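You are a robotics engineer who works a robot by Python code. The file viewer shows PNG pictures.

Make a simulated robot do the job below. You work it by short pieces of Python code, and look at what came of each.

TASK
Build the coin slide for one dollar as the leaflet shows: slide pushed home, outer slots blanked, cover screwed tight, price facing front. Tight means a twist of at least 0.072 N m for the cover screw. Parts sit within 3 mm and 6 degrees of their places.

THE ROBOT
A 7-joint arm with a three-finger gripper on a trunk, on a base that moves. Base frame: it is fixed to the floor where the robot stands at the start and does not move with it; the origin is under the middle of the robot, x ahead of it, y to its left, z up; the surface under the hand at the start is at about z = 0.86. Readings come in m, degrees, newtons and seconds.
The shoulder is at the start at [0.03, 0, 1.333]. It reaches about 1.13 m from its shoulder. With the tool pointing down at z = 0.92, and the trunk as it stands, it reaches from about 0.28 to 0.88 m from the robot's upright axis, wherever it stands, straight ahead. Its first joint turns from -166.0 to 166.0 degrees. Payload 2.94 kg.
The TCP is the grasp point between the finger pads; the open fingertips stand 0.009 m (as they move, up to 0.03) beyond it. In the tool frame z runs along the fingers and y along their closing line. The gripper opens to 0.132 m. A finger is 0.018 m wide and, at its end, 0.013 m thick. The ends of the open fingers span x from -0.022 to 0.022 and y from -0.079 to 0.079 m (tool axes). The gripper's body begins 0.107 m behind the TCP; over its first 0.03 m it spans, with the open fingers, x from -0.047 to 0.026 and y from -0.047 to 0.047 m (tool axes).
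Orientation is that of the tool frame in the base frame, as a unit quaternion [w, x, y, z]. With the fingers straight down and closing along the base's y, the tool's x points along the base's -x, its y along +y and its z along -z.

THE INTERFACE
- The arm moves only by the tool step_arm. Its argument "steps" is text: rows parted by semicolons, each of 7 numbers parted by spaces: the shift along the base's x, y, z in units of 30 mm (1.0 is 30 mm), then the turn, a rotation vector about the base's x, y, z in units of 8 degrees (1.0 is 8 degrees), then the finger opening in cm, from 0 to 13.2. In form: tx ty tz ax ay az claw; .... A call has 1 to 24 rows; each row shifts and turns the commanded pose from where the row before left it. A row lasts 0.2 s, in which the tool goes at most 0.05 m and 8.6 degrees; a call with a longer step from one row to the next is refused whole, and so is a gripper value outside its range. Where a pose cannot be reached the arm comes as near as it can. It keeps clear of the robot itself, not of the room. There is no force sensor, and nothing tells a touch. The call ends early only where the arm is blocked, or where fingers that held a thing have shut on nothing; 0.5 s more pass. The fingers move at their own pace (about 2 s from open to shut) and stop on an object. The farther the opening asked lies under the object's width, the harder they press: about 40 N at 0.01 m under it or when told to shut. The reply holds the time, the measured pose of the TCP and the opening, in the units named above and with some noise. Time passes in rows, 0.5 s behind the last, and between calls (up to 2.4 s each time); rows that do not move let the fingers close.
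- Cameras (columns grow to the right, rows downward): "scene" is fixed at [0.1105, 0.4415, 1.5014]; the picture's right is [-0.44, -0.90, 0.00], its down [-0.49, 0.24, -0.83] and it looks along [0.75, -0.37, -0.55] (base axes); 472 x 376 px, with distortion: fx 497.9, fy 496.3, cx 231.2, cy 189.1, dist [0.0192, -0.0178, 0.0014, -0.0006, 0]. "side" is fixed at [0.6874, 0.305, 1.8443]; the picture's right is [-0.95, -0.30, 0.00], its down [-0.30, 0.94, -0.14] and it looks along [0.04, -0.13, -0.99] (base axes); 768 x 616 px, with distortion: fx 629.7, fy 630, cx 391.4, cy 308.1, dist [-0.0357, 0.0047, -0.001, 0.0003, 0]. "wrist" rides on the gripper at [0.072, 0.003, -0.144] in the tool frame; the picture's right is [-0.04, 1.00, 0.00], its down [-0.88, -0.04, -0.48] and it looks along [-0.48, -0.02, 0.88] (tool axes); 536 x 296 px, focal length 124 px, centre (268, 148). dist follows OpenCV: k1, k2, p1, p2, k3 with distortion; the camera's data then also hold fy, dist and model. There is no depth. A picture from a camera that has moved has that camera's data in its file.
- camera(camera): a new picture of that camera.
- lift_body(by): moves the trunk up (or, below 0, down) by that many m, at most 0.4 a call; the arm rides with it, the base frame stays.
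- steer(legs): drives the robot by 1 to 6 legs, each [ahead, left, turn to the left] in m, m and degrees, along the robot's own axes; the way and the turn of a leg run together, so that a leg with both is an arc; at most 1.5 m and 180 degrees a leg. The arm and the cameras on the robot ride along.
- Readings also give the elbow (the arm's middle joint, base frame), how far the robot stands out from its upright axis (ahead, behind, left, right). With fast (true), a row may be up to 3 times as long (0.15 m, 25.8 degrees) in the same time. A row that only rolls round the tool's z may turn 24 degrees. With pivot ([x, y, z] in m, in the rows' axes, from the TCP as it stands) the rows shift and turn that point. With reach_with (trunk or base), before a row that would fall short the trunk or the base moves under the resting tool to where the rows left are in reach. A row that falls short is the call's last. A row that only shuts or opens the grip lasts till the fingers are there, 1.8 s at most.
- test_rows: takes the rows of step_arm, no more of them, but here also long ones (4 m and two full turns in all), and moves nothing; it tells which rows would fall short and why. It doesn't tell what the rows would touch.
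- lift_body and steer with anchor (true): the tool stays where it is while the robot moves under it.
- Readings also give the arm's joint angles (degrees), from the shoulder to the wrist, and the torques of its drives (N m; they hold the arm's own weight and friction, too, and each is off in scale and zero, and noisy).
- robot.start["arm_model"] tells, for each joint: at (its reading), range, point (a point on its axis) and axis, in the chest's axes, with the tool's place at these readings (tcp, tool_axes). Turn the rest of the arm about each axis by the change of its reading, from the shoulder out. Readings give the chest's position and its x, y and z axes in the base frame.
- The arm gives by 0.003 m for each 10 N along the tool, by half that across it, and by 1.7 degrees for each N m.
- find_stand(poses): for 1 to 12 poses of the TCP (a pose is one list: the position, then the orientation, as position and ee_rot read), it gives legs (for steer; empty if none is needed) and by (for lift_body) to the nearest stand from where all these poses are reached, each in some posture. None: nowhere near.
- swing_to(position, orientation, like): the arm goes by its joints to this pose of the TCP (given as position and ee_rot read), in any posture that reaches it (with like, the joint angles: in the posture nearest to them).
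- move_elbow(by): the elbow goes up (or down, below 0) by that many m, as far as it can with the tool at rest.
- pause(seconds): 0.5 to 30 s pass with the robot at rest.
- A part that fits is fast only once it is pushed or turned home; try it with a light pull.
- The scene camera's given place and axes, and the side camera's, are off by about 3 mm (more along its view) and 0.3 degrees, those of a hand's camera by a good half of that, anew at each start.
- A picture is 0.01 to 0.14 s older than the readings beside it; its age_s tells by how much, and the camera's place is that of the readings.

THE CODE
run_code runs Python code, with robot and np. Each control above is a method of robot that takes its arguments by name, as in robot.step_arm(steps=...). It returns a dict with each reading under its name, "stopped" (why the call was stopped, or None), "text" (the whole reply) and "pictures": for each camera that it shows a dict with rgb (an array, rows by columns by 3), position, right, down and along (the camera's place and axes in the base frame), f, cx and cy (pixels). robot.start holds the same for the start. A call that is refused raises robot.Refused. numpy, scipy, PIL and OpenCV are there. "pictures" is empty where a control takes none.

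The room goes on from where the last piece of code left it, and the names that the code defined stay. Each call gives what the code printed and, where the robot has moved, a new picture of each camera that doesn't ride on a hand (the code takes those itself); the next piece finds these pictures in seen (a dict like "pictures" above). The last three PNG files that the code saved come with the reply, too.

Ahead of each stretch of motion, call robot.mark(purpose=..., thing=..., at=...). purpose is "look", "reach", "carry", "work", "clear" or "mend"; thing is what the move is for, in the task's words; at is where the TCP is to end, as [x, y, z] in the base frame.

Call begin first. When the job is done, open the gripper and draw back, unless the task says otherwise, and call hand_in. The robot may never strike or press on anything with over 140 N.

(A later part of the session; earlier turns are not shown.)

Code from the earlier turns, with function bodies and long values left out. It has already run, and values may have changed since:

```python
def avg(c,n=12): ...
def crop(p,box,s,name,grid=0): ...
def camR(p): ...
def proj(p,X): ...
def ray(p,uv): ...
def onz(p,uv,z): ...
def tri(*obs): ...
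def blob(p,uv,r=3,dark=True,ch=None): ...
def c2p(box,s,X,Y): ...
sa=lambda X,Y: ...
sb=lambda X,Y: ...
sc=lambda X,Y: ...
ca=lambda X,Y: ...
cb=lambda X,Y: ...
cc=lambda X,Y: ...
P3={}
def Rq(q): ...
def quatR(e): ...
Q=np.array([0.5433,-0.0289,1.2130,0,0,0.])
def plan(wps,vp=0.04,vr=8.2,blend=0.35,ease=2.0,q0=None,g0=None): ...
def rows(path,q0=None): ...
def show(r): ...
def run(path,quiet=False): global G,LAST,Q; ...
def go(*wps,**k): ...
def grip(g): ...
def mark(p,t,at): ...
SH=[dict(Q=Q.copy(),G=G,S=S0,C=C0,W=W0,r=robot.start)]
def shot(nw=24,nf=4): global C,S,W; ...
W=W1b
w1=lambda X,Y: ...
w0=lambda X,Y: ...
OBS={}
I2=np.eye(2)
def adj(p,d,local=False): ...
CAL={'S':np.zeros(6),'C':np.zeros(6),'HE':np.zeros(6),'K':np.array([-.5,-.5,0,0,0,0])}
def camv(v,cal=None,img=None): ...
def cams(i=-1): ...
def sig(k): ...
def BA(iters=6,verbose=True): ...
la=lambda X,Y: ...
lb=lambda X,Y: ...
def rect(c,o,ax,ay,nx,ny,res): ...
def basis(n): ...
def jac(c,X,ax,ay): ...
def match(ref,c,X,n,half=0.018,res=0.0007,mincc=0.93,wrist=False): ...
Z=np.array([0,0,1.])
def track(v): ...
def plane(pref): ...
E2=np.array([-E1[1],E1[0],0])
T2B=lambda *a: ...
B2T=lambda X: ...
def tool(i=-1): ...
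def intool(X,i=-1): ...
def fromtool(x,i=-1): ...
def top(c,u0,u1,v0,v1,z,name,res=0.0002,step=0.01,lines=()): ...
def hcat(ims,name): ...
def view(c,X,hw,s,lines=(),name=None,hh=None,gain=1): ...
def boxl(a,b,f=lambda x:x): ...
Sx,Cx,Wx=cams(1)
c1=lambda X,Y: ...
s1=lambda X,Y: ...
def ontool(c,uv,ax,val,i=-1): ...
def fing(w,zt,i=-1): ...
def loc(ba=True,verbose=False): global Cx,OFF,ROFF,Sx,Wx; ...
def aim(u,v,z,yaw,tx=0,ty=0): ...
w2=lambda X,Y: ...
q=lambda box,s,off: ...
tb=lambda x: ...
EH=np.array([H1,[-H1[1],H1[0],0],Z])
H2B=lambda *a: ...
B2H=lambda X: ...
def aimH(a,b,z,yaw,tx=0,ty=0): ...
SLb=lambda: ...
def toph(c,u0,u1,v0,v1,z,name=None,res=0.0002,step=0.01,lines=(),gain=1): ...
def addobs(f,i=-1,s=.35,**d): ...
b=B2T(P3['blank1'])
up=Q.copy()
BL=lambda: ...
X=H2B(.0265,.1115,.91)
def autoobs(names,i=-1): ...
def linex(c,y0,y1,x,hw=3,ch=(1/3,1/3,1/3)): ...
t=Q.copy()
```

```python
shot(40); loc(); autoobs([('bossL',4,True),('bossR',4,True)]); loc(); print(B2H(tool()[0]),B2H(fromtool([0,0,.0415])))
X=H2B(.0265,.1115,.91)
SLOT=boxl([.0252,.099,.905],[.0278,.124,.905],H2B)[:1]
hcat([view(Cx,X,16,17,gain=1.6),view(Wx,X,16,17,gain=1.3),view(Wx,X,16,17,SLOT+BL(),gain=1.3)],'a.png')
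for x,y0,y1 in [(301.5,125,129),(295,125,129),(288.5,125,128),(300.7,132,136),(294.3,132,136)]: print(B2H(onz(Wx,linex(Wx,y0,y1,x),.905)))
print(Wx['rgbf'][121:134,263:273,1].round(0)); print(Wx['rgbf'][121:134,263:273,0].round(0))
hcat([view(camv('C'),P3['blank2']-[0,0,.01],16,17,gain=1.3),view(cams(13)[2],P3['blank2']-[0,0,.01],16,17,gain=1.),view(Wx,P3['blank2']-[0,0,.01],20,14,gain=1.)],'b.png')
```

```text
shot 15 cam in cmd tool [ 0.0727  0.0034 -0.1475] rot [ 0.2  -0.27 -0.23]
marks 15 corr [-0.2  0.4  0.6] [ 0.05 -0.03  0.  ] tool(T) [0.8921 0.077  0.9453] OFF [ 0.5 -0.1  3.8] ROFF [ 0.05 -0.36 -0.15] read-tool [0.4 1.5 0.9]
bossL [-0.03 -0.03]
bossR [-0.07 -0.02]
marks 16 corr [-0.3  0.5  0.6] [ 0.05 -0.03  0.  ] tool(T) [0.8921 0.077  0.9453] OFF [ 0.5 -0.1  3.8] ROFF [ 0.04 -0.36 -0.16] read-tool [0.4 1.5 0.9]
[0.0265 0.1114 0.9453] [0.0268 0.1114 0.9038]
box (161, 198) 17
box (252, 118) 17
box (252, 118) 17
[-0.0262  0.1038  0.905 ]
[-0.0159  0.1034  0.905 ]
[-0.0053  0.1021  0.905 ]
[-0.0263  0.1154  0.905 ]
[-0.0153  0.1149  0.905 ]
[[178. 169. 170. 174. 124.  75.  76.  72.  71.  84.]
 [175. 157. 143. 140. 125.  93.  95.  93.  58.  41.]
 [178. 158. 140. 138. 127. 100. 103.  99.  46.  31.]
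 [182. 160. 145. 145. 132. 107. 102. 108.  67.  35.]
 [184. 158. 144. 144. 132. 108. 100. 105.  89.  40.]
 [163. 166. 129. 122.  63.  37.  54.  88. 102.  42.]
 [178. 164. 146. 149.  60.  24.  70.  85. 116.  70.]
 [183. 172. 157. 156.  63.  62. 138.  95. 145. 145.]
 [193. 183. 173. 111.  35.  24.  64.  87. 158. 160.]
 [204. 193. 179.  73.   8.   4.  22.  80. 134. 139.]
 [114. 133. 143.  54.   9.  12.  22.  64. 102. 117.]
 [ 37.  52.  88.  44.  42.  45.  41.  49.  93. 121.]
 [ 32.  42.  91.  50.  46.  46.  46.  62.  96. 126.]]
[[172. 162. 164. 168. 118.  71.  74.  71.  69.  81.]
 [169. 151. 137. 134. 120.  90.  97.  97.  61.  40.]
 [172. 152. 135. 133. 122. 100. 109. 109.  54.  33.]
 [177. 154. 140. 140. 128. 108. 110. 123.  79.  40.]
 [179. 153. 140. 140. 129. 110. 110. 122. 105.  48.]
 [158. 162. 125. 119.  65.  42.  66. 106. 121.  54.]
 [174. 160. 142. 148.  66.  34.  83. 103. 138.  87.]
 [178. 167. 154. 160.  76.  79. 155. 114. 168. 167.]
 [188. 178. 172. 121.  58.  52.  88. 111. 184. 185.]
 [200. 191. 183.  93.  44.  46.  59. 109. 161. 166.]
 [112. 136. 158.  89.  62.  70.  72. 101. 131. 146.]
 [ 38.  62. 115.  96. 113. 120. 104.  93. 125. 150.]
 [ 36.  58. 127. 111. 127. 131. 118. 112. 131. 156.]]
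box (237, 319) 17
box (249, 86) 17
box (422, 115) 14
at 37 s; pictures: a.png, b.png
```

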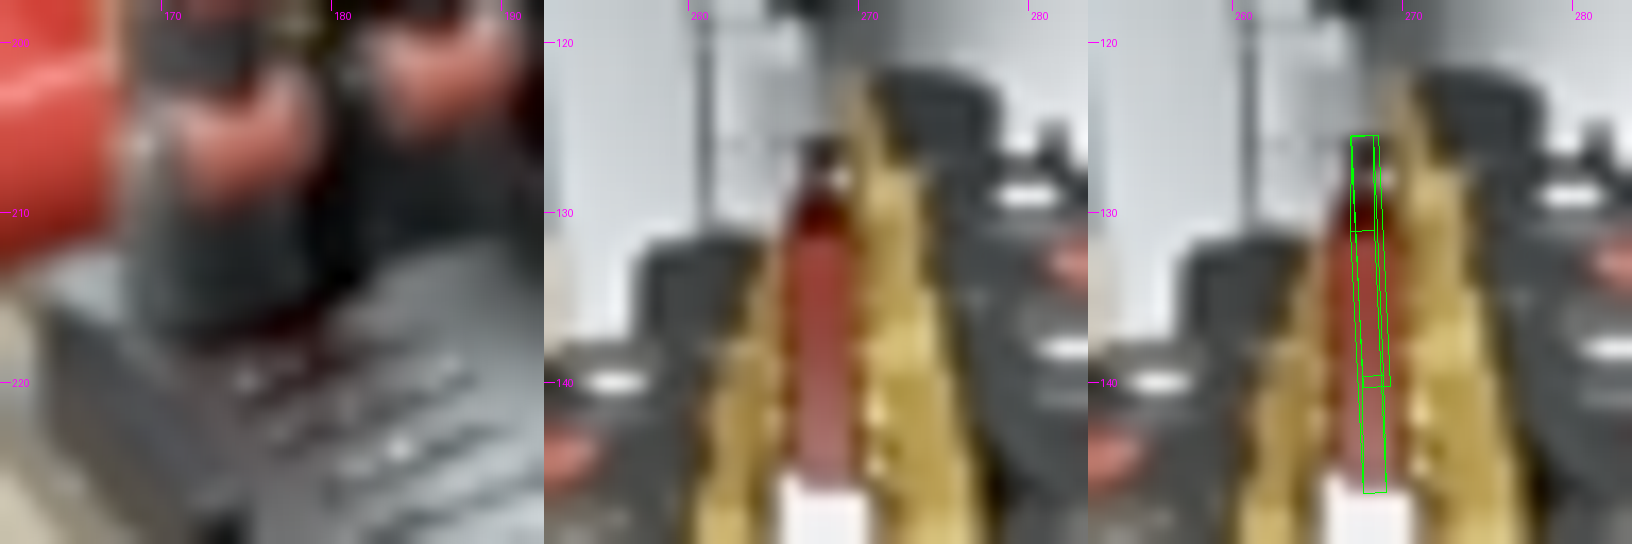

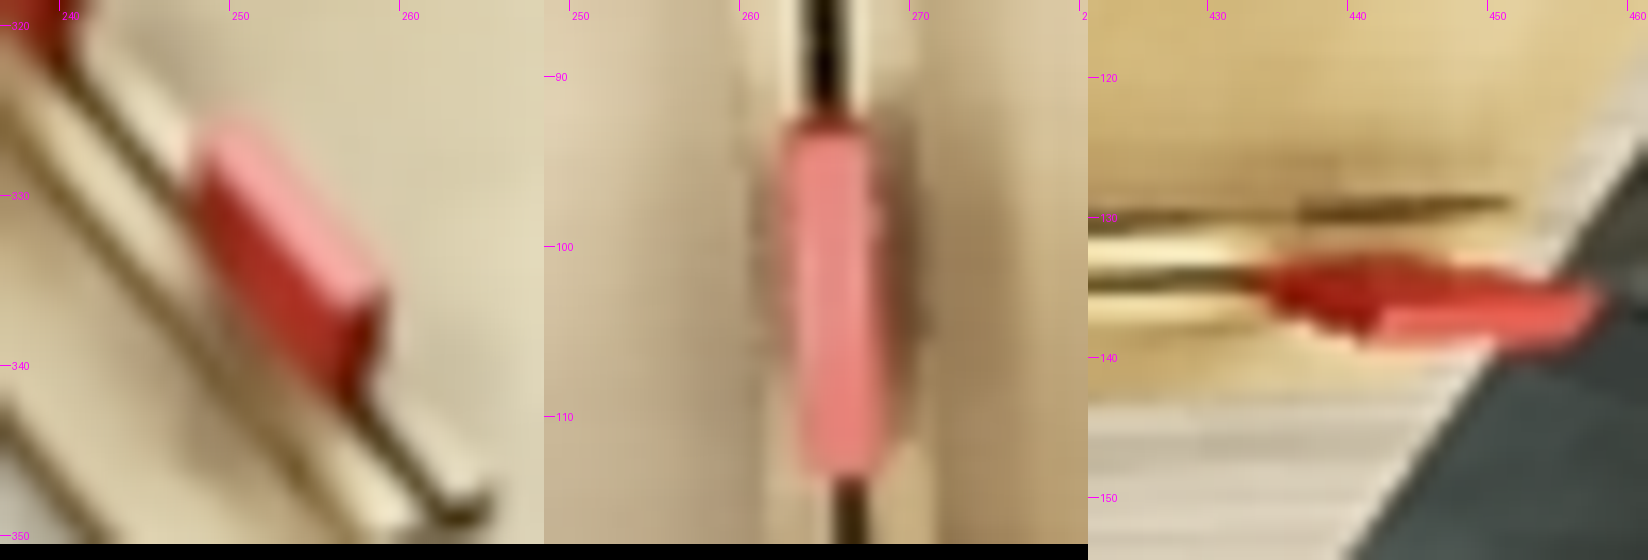

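```python
mark('work','blank',H2B(.0262,.1115,.937))
def nudge(da=0,db=0,dz=0,dyaw=0,vp=.003,g=None,ease=1.0):
    t=Q.copy(); t[:3]+=np.array([da,db,dz])*1e-3@EH; t[3]+=dyaw; return go((t,g),vp=vp,ease=ease)
nudge(-1.0,0,-1.0)
def look(names=(('bossL',4,True),('bossR',4,True)),nw=24):
    shot(nw); i=len(SH)-1; CAL[i]=np.zeros(6); autoobs(names); loc(); print('tool H',B2H(tool()[0]))
look(); print(B2H(fromtool([0,0,.0415])))
hcat([view(Cx,X,16,17,gain=1.6),view(Wx,X,16,17,gain=1.3),view(Wx,X,16,17,SLOT+BL(),gain=1.3)],'a.png')
```

```text
t 37.9 stop None Q [ 0.8755  0.1806  0.9405 96.      0.      0.    ] dpos mm [2.  1.5 5.7] drot [-0.06 -0.41 -0.16] w 0.006
   J [-8.0, 49.8, 23.1, 66.5, 0.1, 40.0, -87.8] T [-1.21, -30.58, -19.37, -5.41, 0.12, -0.53, -0.21] chest [0.1575, 0.0841, 1.3331]
shot 16 cam in cmd tool [ 0.0727  0.0024 -0.1485] rot [ 0.18 -0.26 -0.24]
bossL [-0.07 -0.65]
bossR [-0.13 -0.6 ]
marks 16 corr [-0.1  0.4  0.6] [ 0.05 -0.02  0.  ] tool(T) [0.8921 0.0769 0.9452] OFF [ 1.6 -0.1  4.7] ROFF [ 0.03 -0.34 -0.16] read-tool [0.4 1.6 1. ]
tool H [0.0266 0.1113 0.9452]
[0.0268 0.1113 0.9037]
box (161, 198) 17
box (252, 118) 17
box (252, 118) 17
at 38 s; pictures: scene, side, a.png
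```

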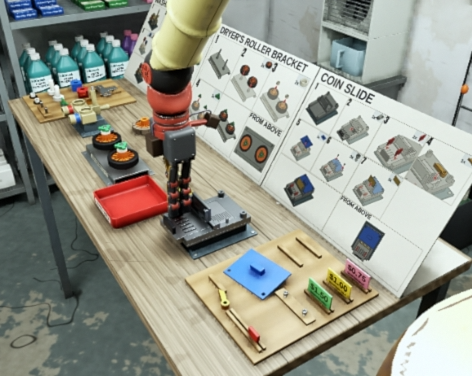

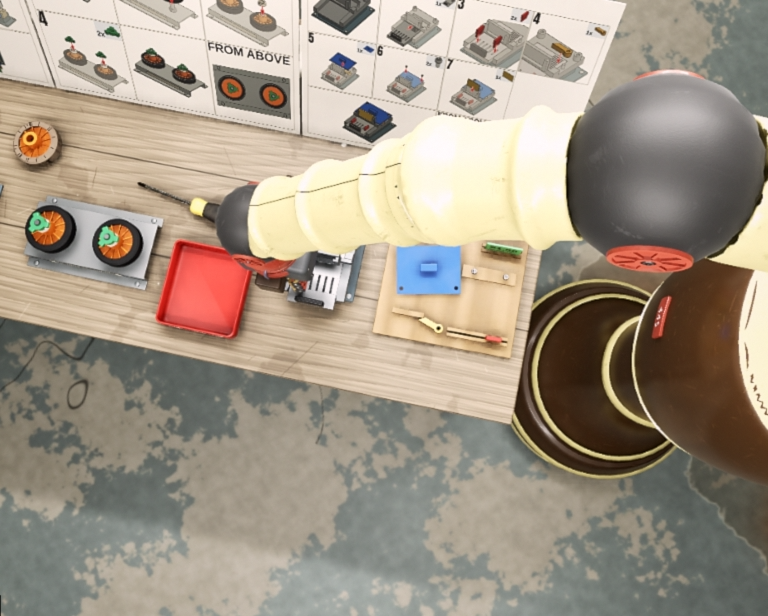

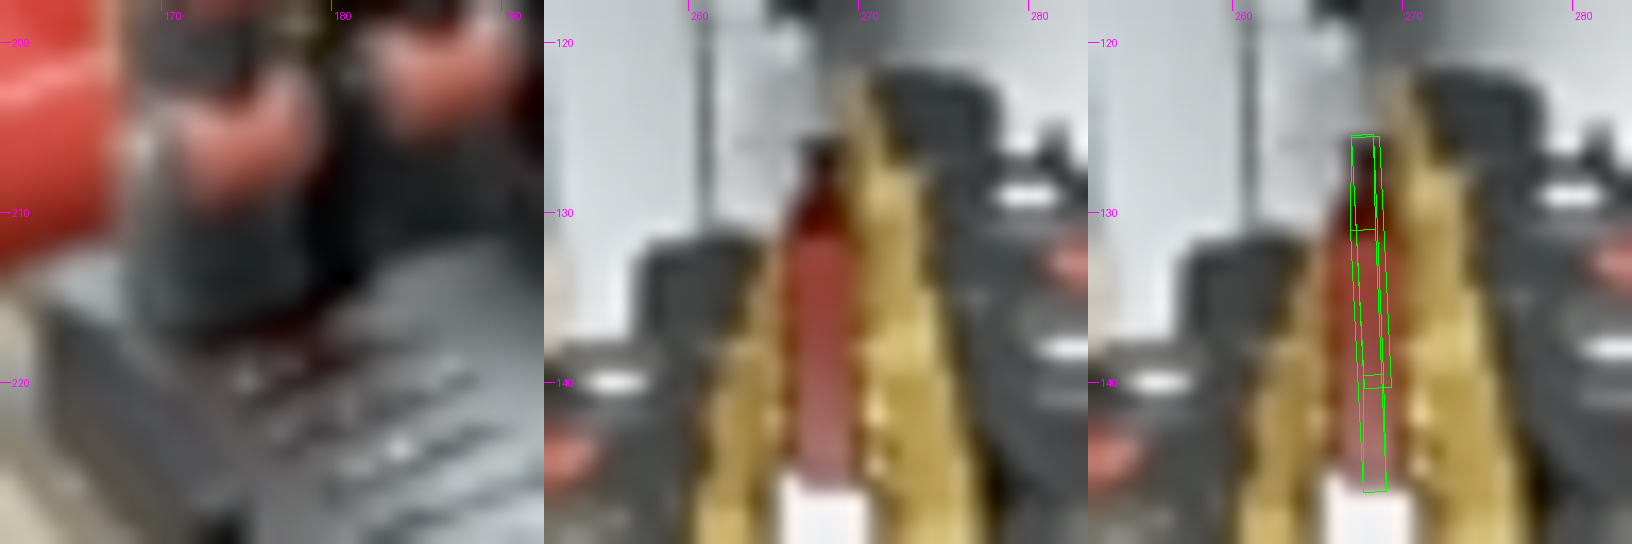

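```python
nudge(.4,0,-4.0,vp=.002)
look(); print(B2H(fromtool([0,0,.0415])))
hcat([view(Cx,X,16,17,gain=1.6),view(Wx,X,16,17,gain=1.3),view(Wx,X,16,17,SLOT+BL(),gain=1.3)],'a.png')
```

```text
t 38.6 stop None Q [ 0.8759  0.1807  0.9365 96.      0.      0.    ] dpos mm [1.7 1.3 9.6] drot [ 0.1  -0.4  -0.16] w 0.006
   J [-7.9, 50.1, 22.9, 66.2, 0.2, 40.3, -87.9] T [-0.24, -26.51, -17.63, -5.13, -0.13, -1.41, -0.14] chest [0.1548, 0.0819, 1.333]
shot 17 cam in cmd tool [ 0.0728  0.0025 -0.1524] rot [ 0.22 -0.23 -0.23]
bossL [-0.14 -0.51]
bossR [-0.23 -0.48]
marks 13 corr [-0.3  0.4  0.5] [ 0.03 -0.06  0.  ] tool(T) [0.8922 0.0768 0.9451] OFF [ 1.3 -0.3  8.6] ROFF [ 0.05 -0.34 -0.15] read-tool [0.4 1.6 1. ]
tool H [0.0267 0.1112 0.9451]
[0.0269 0.1112 0.9036]
box (161, 198) 17
box (252, 118) 17
box (252, 118) 17
at 39 s; pictures: scene, side, a.png
```

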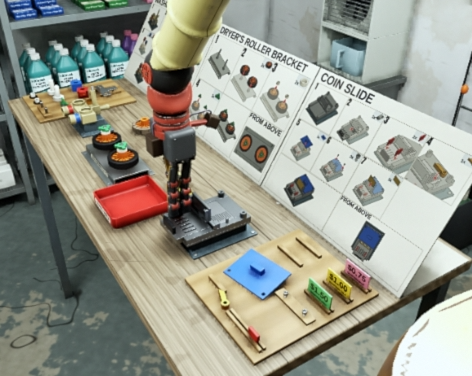

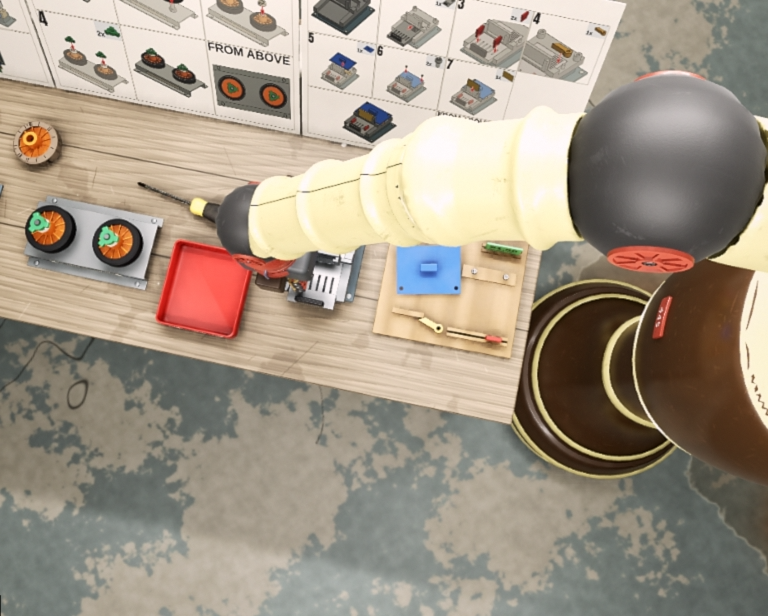

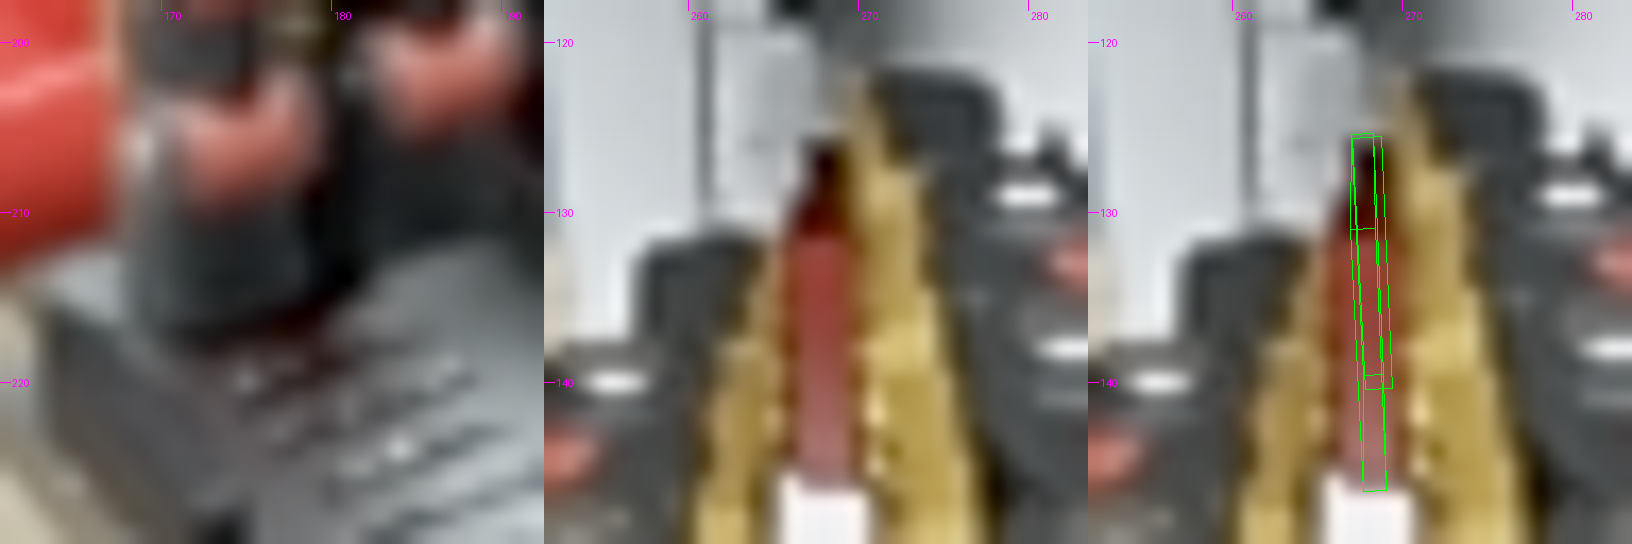

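```python
for i in (12,13):
    autoobs([('pawlH',3,True),('covH2',3,True)],i)
for k in('pawlH','covH1','covH2'):
    for v in 'SC': OBS[v,k]=(OBS[v,k][0],I2/.15)
for k in ['scr1','scr2','blank2','boardB','covC3','covC2']:
    c12=camv(12); vv=ray(c12,OBS[12,k][0]); Xk=c12['position']+vv*((P3[k]-c12['position'])@vv)
    m=match(c12,camv(13),Xk,Z,half=.006 if k[:3]=='scr' else .015,res=.0004,mincc=.8)
    if m: OBS[13,k]=(m[0],I2/.3); print(k,m[0]-proj(camv(13),P3[k]),m[2])
loc()
print('tool13',B2T(tool(13)[0]),'blank top in tool',intool(P3['blank1'],13),'boardB',P3['boardB'],P3['boardA'],P3['boardC'])
from scipy.ndimage import map_coordinates
def prof(c,A,B,n=200,wvec=None,nw=5,ch=(1/3,1/3,1/3),lin=True):
    g=(np.clip(c['rgbf'],0,255)/255)**(2.2 if lin else 1)@np.array(ch); t=np.linspace(0,1,n); o=[]
    for s in (np.linspace(-1,1,nw) if wvec is not None else [0]):
        X=A+np.outer(t,B-A)+(0 if wvec is None else s*np.asarray(wvec)); uv=proj(c,X); o.append(map_coordinates(g,[uv[:,1],uv[:,0]],order=1))
    return t,np.mean(o,0)
def edges(c,A,B,s0,s1,**k):
    t,p=prof(c,A,B,**k); th=(np.percentile(p,95)+np.percentile(p,5))/2; s=s0+t*(s1-s0); i=np.where(np.diff(np.sign(p-th)))[0]
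    return (s[i]+(th-p[i])/(p[i+1]-p[i])*(s[1]-s[0])).round(2)
for i in (9,10,11,14,15,17):
    c=camv(i); print(i,'slot ends',[edges(c,H2B(a,.094,.9053),H2B(a,.129,.9053),94,129,wvec=EH[0]*.001,lin=False) for a in(-.0262,-.0157)],'sides',edges(c,H2B(-.031,.108,.9053),H2B(-.001,.108,.9053),-31,-1,wvec=EH[1]*.006,lin=False))
c=cams(12)[0]; print('S',[edges(c,H2B(a,.094,.9053),H2B(a,.129,.9053),94,129,wvec=EH[0]*.001,lin=False) for a in(-.0262,-.0157,.0157,.0262)],edges(c,H2B(-.031,.111,.9053),H2B(.031,.111,.9053),-31,31,wvec=EH[1]*.009,nw=15,lin=False))
for i in(12,13):
    c=camv(i); print('blank2 ends',edges(c,T2B(.565,.1089,.890),T2B(.597,.1089,.890),565,597,ch=(1,0,0),lin=False))
print('blank1 ends 12',edges(camv(12),T2B(.614,.1089,.890),T2B(.630,.1089,.890),614,630,ch=(1,0,0),lin=False),edges(camv(12),T2B(.63,.1089,.890),T2B(.646,.1089,.890),630,646,ch=(0,1,0),lin=False,wvec=E2*.002))
for i in(13,14,17):
    f=lambda x:fromtool(x,i); print('held',edges(camv(i),f([.004,0,.0175]),f([.0145,0,.0175]),4,14.5,lin=False),edges(camv(i),f([-.008,0,.0175]),f([-.016,0,.0175]),-8,-16,lin=False))
hcat([view(camv(i),fromtool([.012,0,.03],i),9,30,gain=1.8,hh=12) for i in(13,14,17)],'a.png')
```

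```text
pawlH [0.01 0.13]
covH2 [0.12 0.08]
pawlH [0.16 0.02]
covH2 [0.12 0.03]
scr1 [-0.1794  0.1097] 0.8680012226104736
scr2 [-0.2469 -0.0752] 0.9210846424102783
blank2 [ 0.306  -0.2721] 0.9420449137687683
boardB [0.357 0.212] 0.9702897071838379
covC3 [ 0.7159 -0.3758] 0.9771894812583923
covC2 [ 0.2845 -0.3117] 0.9844468832015991
marks 14 corr [-0.3  0.3  0.5] [ 0.04 -0.06  0.  ] tool(T) [0.8922 0.0768 0.945 ] OFF [ 1.3 -0.3  8.5] ROFF [ 0.05 -0.34 -0.16] read-tool [0.4 1.6 1.1]
tool13 [0.6294 0.1097 0.9072] blank top in tool [-0.0003 -0.0008  0.0175] boardB [0.5289 0.1946 0.8656] [0.7458 0.2203 0.8649] [ 0.5613 -0.0724  0.8664]
9 slot ends [array([ 98.86, 123.87]), array([ 98.87, 123.69])] sides [-26.77 -23.88 -16.47 -13.42  -5.85  -2.7 ]
10 slot ends [array([101.03, 125.91]), array([101.17, 125.78])] sides [-27.02 -24.1  -16.77 -13.7   -6.12  -2.9 ]
11 slot ends [array([ 98.8 , 123.77]), array([ 98.9 , 123.71])] sides [-26.85 -23.95 -16.49 -13.42  -5.85  -2.71]
14 slot ends [array([ 99.62, 123.12]), array([ 99.23, 123.56])] sides [-27.63 -24.61 -16.78 -14.02  -6.89  -3.25  -1.6 ]
15 slot ends [array([ 99.44, 122.38]), array([ 99.37, 123.6 ])] sides [-27.37 -24.54 -16.94 -13.89  -6.84  -3.7 ]
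17 slot ends [array([ 99.34, 122.77]), array([ 99.38, 123.96])] sides [-27.47 -24.4  -17.01 -14.16  -6.78  -3.63]
S [array([ 98.96, 123.7 ]), array([ 99.17, 123.69]), array([ 98.76, 123.73]), array([ 98.68, 123.71])] [-27.6  -24.34 -17.23 -13.83  -6.71  -3.23   3.86   7.26  14.13  17.69  24.83  28.3 ]
blank2 ends [569.33 593.68]
blank2 ends [569.23 593.93]
blank1 ends 12 [617.59] [641.18]
held [11.41] [-12.33]
held [11.17] [-12.05]
held [11.28] [-12.06]
box (258, 115) 30
box (258, 115) 30
box (258, 115) 30
at 39 s; pictures: a.png
```

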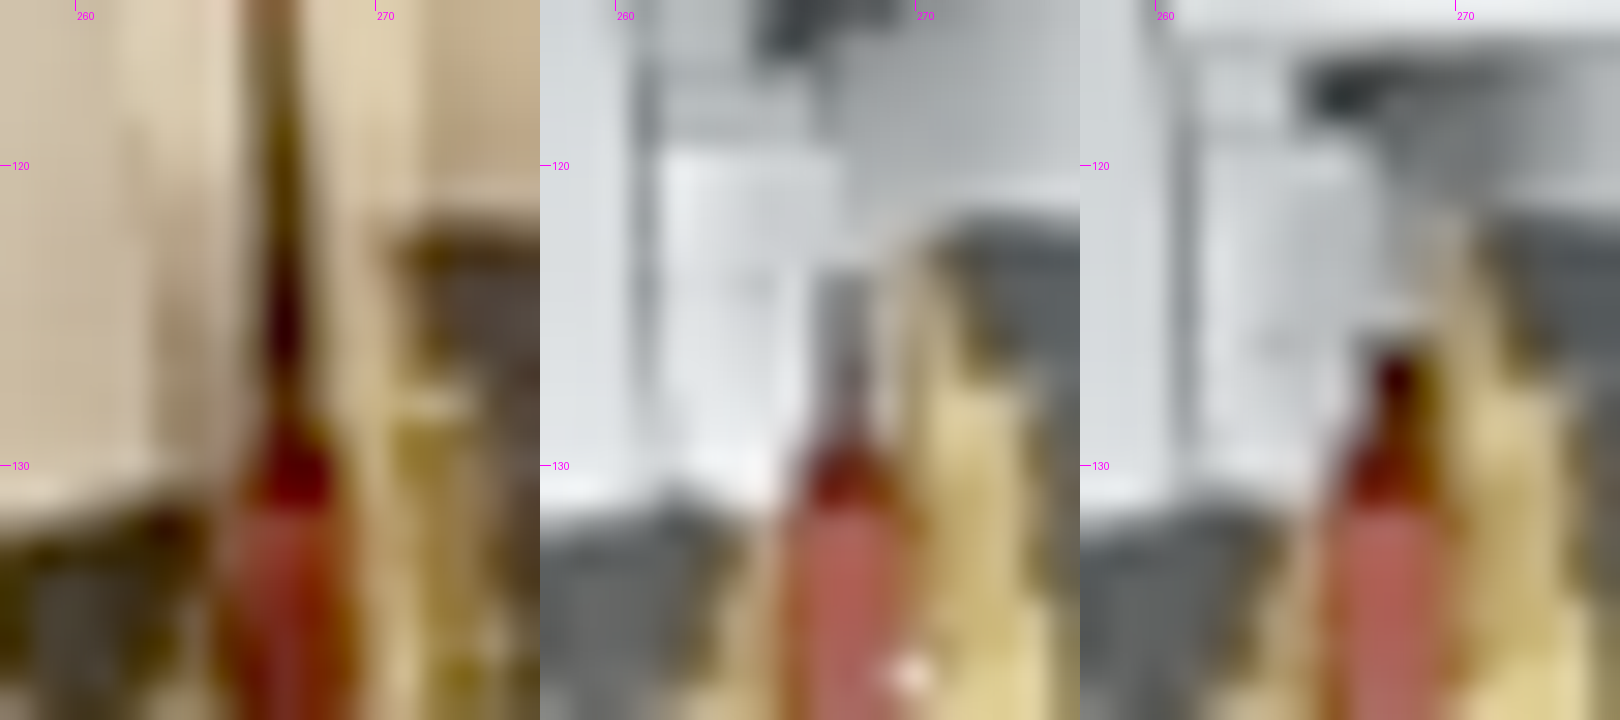

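```python
mark('mend','blank',H2B(.026,.111,.947))
nudge(.1,-.7,9.7,vp=.004)
look(); print(B2H(fromtool([-.0004,-.0002,.0415])))
hcat([view(Cx,X,16,17,gain=1.6),view(Wx,X,16,17,gain=1.5),view(Wx,X,16,17,SLOT+BL(),gain=1.3)],'a.png')
```

```text
t 39.9 stop None Q [ 0.876   0.18    0.9462 96.      0.      0.    ] dpos mm [ 1.4 -0.3  0. ] drot [-0.07 -0.25 -0.16] w 0.006
   J [-7.9, 49.3, 23.2, 66.9, 0.0, 40.0, -87.8] T [-0.45, -35.76, -24.17, -8.08, 0.03, -0.21, -0.22] chest [0.1584, 0.0832, 1.333]
shot 18 cam in cmd tool [ 0.0717  0.0039 -0.1434] rot [ 0.01 -0.19 -0.33]
bossL [0.49 0.96]
bossR [-0.12  0.99]
marks 14 corr [ 0.3 -0.7  1.2] [0.08 0.02 0.08] tool(T) [0.8912 0.0758 0.9463] OFF [ 0.2 -0.7  0.1] ROFF [-0.11 -0.23 -0.18] read-tool [ 1.1  0.4 -0.1]
tool H [0.0257 0.1101 0.9463]
[0.026  0.1104 0.9048]
box (161, 198) 17
box (251, 118) 17
box (251, 118) 17
at 40 s; pictures: scene, side, a.png
```

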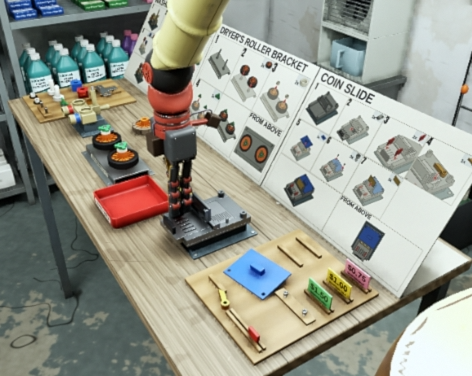

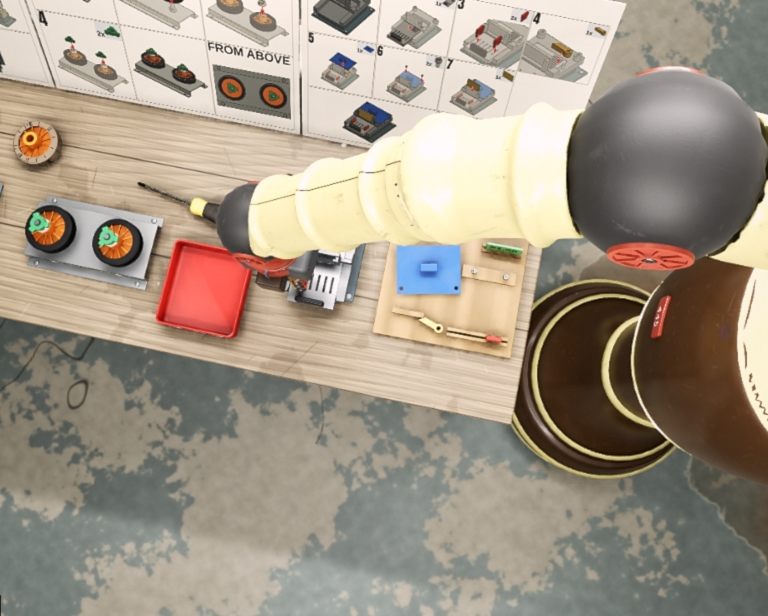

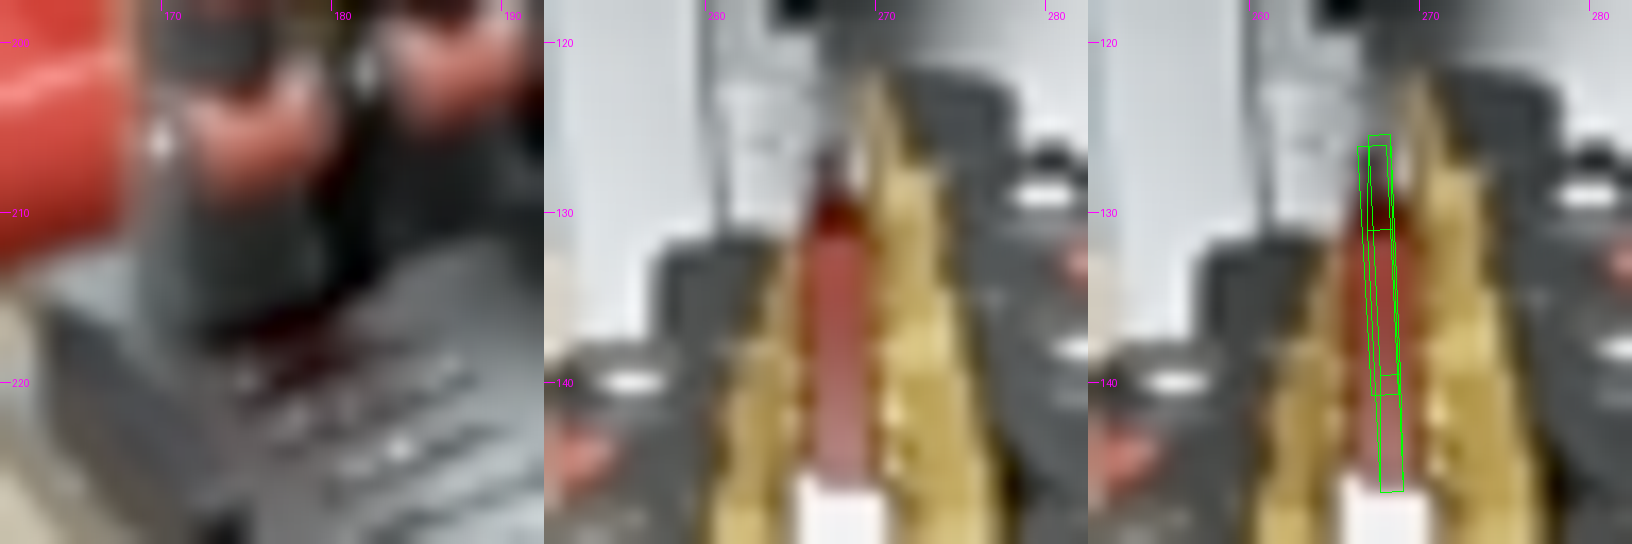

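```python
t=Q.copy(); t[:3]+=np.array([0,.0006,-.0002])@EH; t1=t.copy(); t1[2]-=.0012; t2=t.copy(); t2[2]-=.0026; t3=t.copy(); t3[2]-=.004
run([(t,0),(t1,0),(t2,0),(t3,0)])
look(); print(B2H(fromtool([-.0004,-.0002,.0415])))
hcat([view(Cx,X,16,17,gain=1.6),view(Wx,X,16,17,gain=1.5),view(Wx,X,16,17,SLOT+BL(),gain=1.3)],'a.png')
```

```text
t 40.9 stop None Q [ 0.876   0.1806  0.942  96.      0.      0.    ] dpos mm [ 1.   0.5 -0.2] drot [-0.07 -0.25 -0.16] w 0.006
   J [-8.0, 49.6, 23.3, 66.7, 0.1, 39.7, -87.8] T [0.6, -36.47, -23.39, -7.65, 0.11, -0.15, -0.24] chest [0.1586, 0.0834, 1.333]
shot 19 cam in cmd tool [ 0.071   0.0048 -0.1441] rot [ 0.16 -0.24 -0.21]
bossL [1.36 1.78]
bossR [0.98 1.61]
marks 15 corr [ 1.2 -1.   0.3] [-0.01  0.01 -0.01] tool(T) [0.8912 0.0768 0.9419] OFF [ 0.2 -0.3 -0.1] ROFF [-0.05 -0.29 -0.15] read-tool [ 0.8  0.8 -0.1]
tool H [0.0257 0.1111 0.9419]
[0.0261 0.1115 0.9004]
box (161, 198) 17
box (251, 119) 17
box (251, 119) 17
at 41 s; pictures: scene, side, a.png
```

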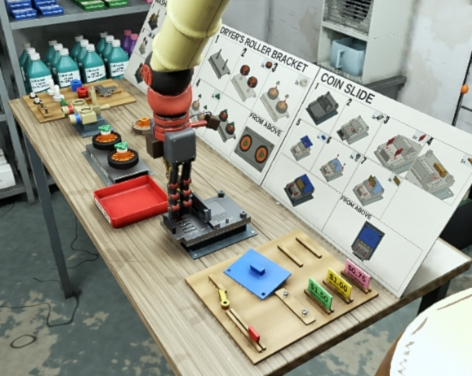

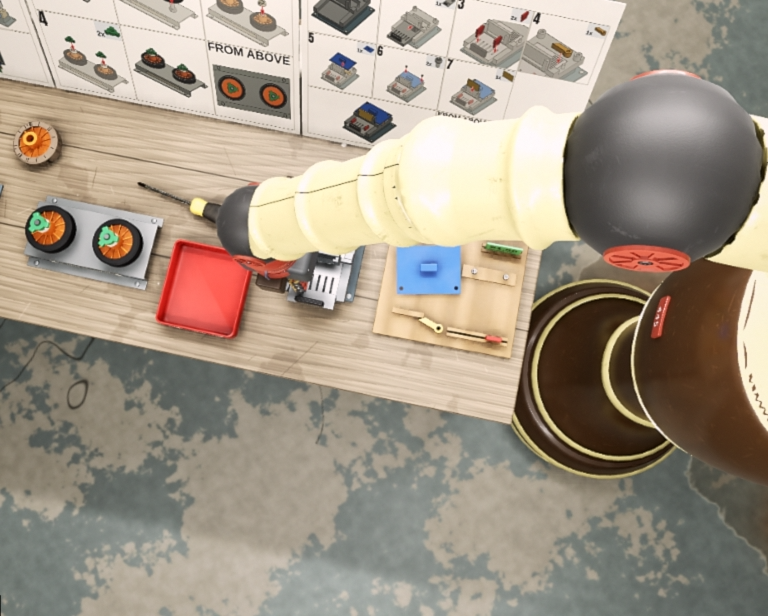

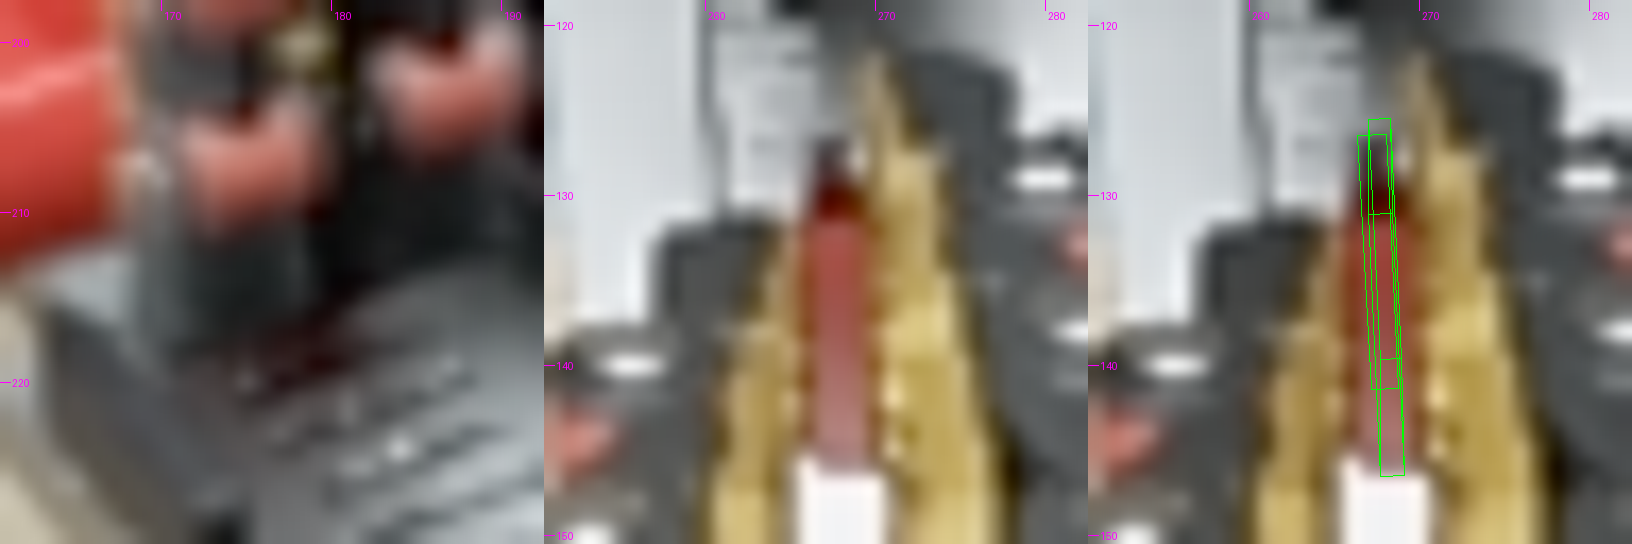

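```python
mark('work','blank',H2B(.0257,.1111,.9355))
nudge(0,0,-13,vp=.004)
look(); print(B2H(fromtool([-.0004,-.0002,.0415])))
hcat([view(Cx,X,16,17,gain=1.6),view(Wx,X,16,17,gain=1.5)],'a.png')
```

```text
t 42.1 stop None Q [ 0.876   0.1806  0.929  96.      0.      0.    ] dpos mm [ 1.6 -1.2  3.9] drot [-0.07 -0.25 -0.16] w 0.006
   J [-7.9, 50.8, 23.3, 65.9, 0.2, 39.5, -87.9] T [1.56, -31.08, -20.4, -6.4, -0.3, -0.61, -0.23] chest [0.1568, 0.0832, 1.3329]
shot 20 cam in cmd tool [ 0.0726  0.0038 -0.15  ] rot [ 0.13 -0.06 -0.21]
bossL [ 0.42 -0.72]
bossR [ 1.24 -0.92]
marks 12 corr [ 0.3  0.4 -0.9] [-0.   -0.08  0.02] tool(T) [0.8913 0.0767 0.9335] OFF [ 0.2 -0.4  4.5] ROFF [-0.08 -0.2  -0.11] read-tool [ 1.4 -0.7 -0.6]
tool H [0.0257 0.111  0.9335]
[0.026  0.1113 0.892 ]
box (161, 198) 17
box (251, 121) 17
at 42 s; pictures: scene, side, a.png
```

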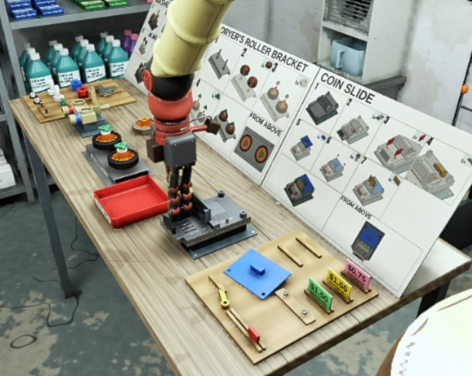

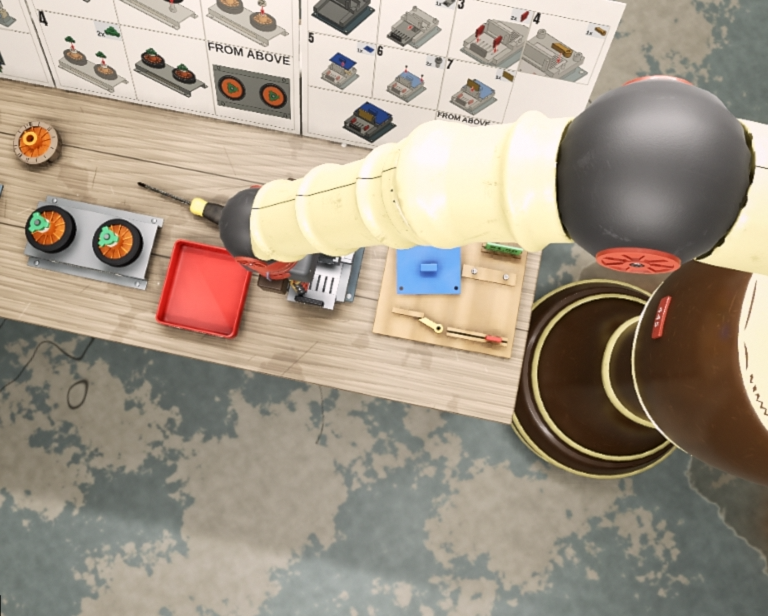

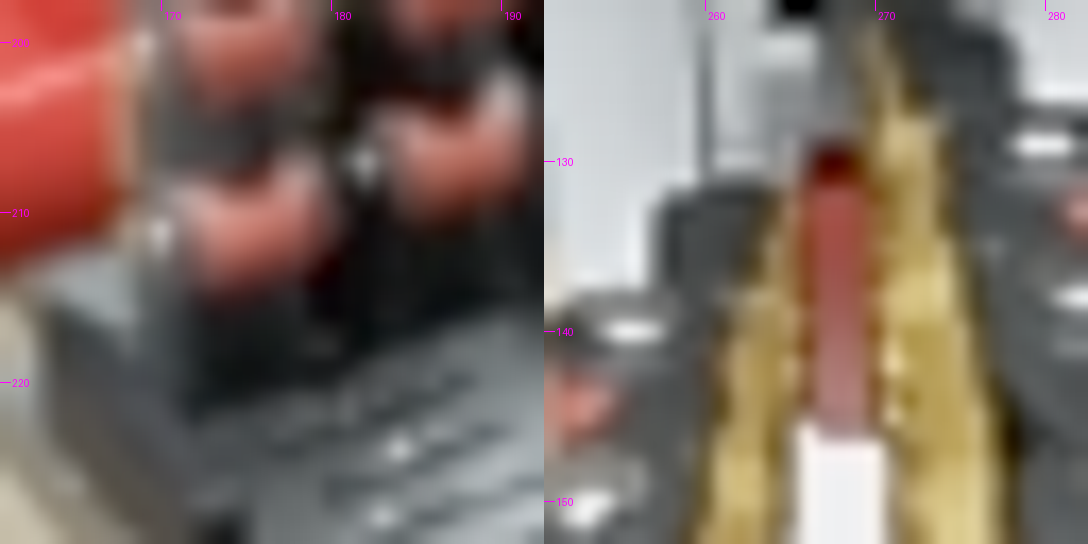

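```python
nudge(0,0,-5,vp=.003); look()
nudge(0,0,11,vp=.004); look()
hcat([view(Cx,X,16,17,gain=1.6),view(Wx,X,16,17,gain=1.5)],'a.png')
```

```text
t 42.8 stop None Q [ 0.876   0.1806  0.924  96.      0.      0.    ] dpos mm [ 1.6 -1.2  8.9] drot [ 0.01 -0.16 -0.16] w 0.006
   J [-8.0, 51.3, 23.1, 65.4, 0.1, 39.9, -87.9] T [0.6, -25.63, -17.13, -5.23, -0.15, -1.46, -0.21] chest [0.1544, 0.0826, 1.3323]
shot 21 cam in cmd tool [ 0.0725  0.0036 -0.155 ] rot [ 0.11 -0.01 -0.21]
bossL [ 0.33 -0.58]
bossR [ 1.05 -0.75]
marks 11 corr [ 0.3  0.3 -0.9] [-0.01 -0.06  0.02] tool(T) [0.8912 0.0766 0.9336] OFF [ 0.2 -0.5  9.6] ROFF [-0.1  -0.13 -0.12] read-tool [ 1.4 -0.7 -0.7]
tool H [0.0257 0.111  0.9336]
t 43.7 stop None Q [ 0.876   0.1806  0.935  96.      0.      0.    ] dpos mm [ 1.6 -1.2 -2. ] drot [ 0.    0.   -0.16] w 0.006
   J [-8.0, 50.7, 23.3, 66.0, 0.1, 39.6, -87.9] T [0.86, -36.2, -23.17, -7.34, -0.05, 0.12, -0.22] chest [0.1582, 0.0829, 1.3313]
shot 22 cam in cmd tool [ 0.0732  0.0033 -0.1435] rot [ 0.1   0.06 -0.24]
bossL [ 0.29 -1.35]
bossR [ 1.01 -1.52]
marks 12 corr [ 0.3  0.9 -0.5] [ 0.03 -0.03  0.04] tool(T) [0.8913 0.0765 0.9336] OFF [ 0.3 -0.6 -1.4] ROFF [-0.08 -0.02 -0.12] read-tool [ 1.4 -0.6 -0.6]
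tool H [0.0257 0.1109 0.9336]
box (161, 198) 17
box (251, 121) 17
at 44 s; pictures: scene, side, a.png
```

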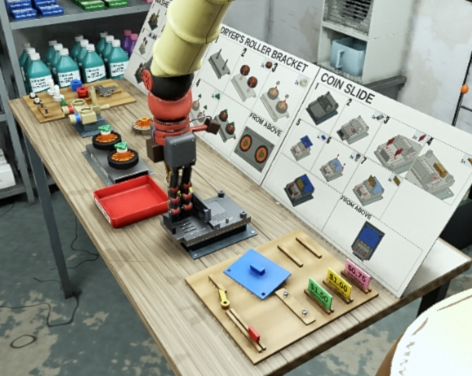

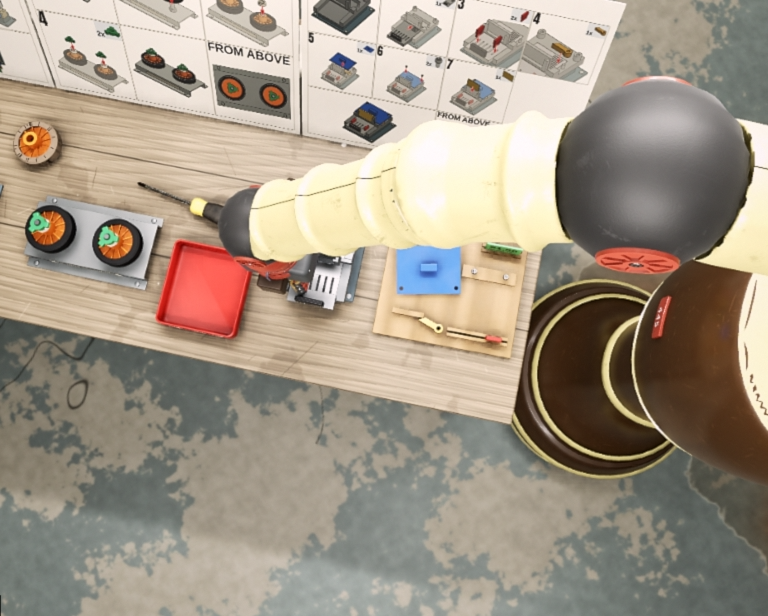

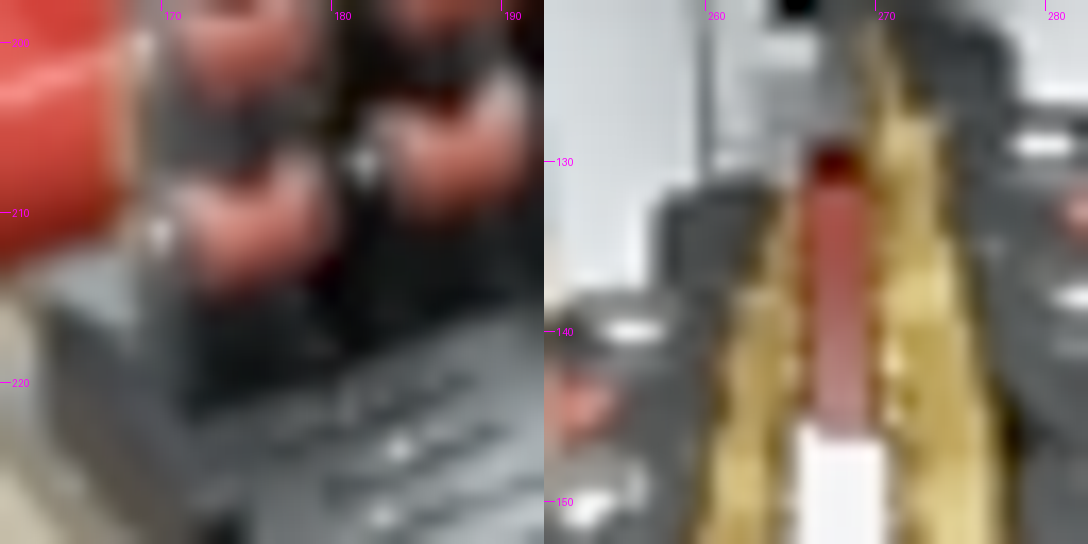

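```python
nudge(0,0,2,vp=.004); look()
hcat([view(Cx,X,16,17,gain=1.6),view(Wx,X,16,17,gain=1.5)],'a.png')
```

```text
t 44.4 stop None Q [ 0.876   0.1806  0.937  96.      0.      0.    ] dpos mm [ 0.4 -0.2 -1.6] drot [ 0.01 -0.16 -0.25] w 0.006
   J [-7.9, 50.1, 23.5, 66.5, 0.2, 39.4, -88.0] T [0.77, -36.76, -23.53, -7.07, -0.05, 0.52, -0.22] chest [0.1592, 0.0831, 1.3321]
shot 23 cam in cmd tool [ 0.0724  0.0041 -0.144 ] rot [ 0.25 -0.21 -0.28]
bossL [0.21 0.04]
bossR [0.32 0.56]
marks 12 corr [ 0.4 -0.  -0.4] [-0.06  0.08  0.11] tool(T) [0.891  0.0765 0.9362] OFF [-0.  -0.6 -0.8] ROFF [-0.02 -0.18 -0.1 ] read-tool [ 0.4  0.5 -0.8]
tool H [0.0254 0.1108 0.9362]
box (161, 198) 17
box (251, 120) 17
at 44 s; pictures: scene, side, a.png
```

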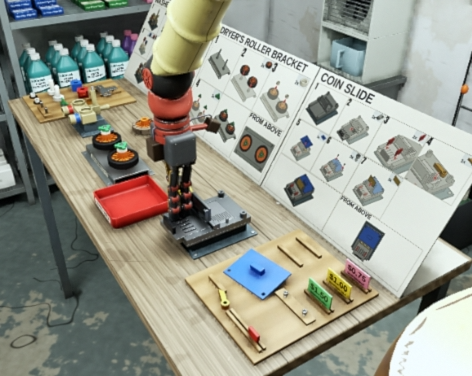

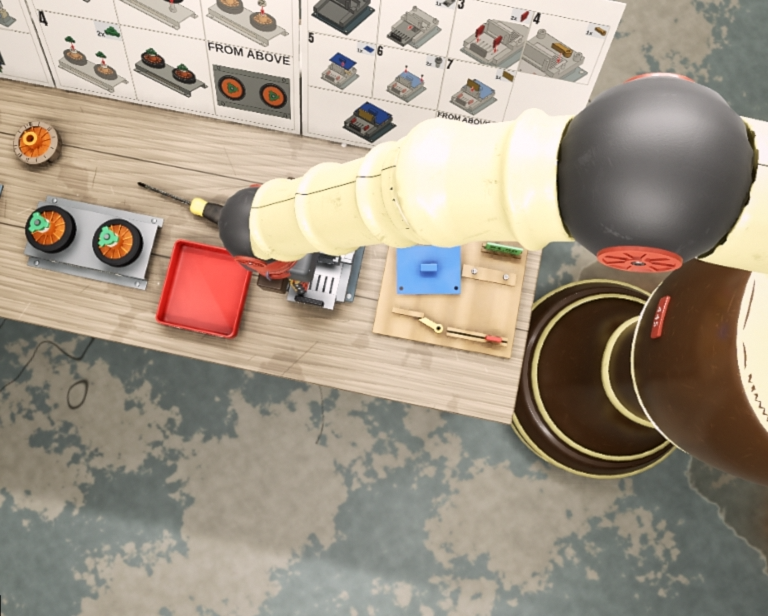

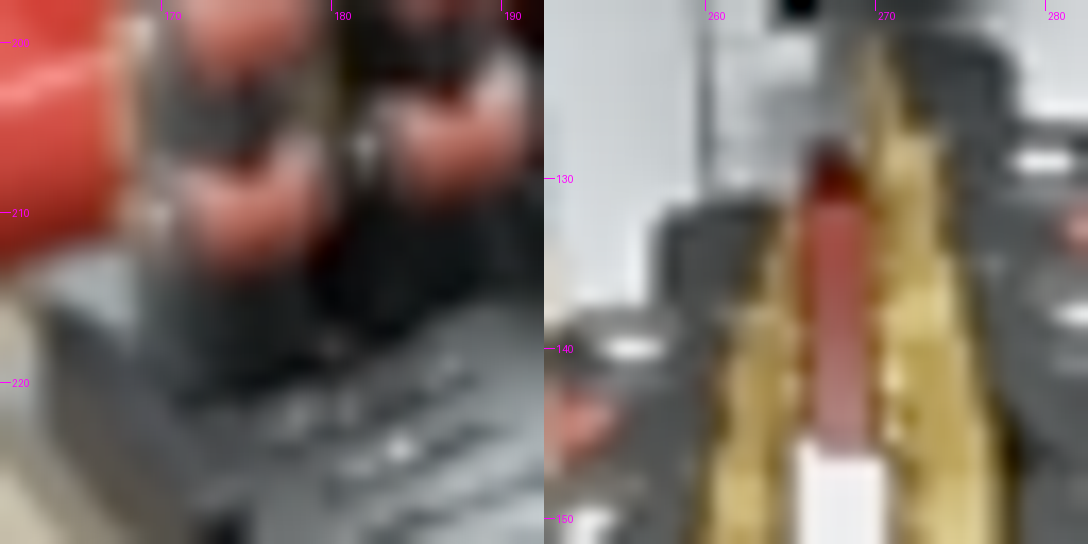

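```python
nudge(0,0,-21,vp=.004); look()
hcat([view(Cx,X,16,17,gain=1.6),view(Wx,X,16,17,gain=1.5)],'a.png')
```

```text
t 46.0 stop None Q [ 0.876   0.1806  0.916  96.      0.      0.    ] dpos mm [ 1.5 -0.6 16.7] drot [ 0.    0.   -0.09] w 0.006
   J [-8.0, 52.1, 22.8, 64.5, 0.1, 40.6, -87.9] T [0.7, -16.94, -12.01, -3.46, -0.19, -3.33, -0.17] chest [0.1498, 0.0828, 1.3326]
shot 24 cam in cmd tool [ 0.0741  0.0026 -0.1624] rot [ 0.11  0.01 -0.12]
bossL [-0.71 -2.22]
bossR [ 0.03 -2.49]
marks 12 corr [-0.5  1.5 -0.4] [ 0.03  0.01 -0.03] tool(T) [0.8912 0.0764 0.9335] OFF [ 0.3 -0.7 17.5] ROFF [-0.06 -0.04 -0.08] read-tool [ 1.3  0.2 -0.8]
tool H [0.0257 0.1107 0.9335]
box (161, 198) 17
box (251, 121) 17
at 46 s; pictures: scene, side, a.png
```

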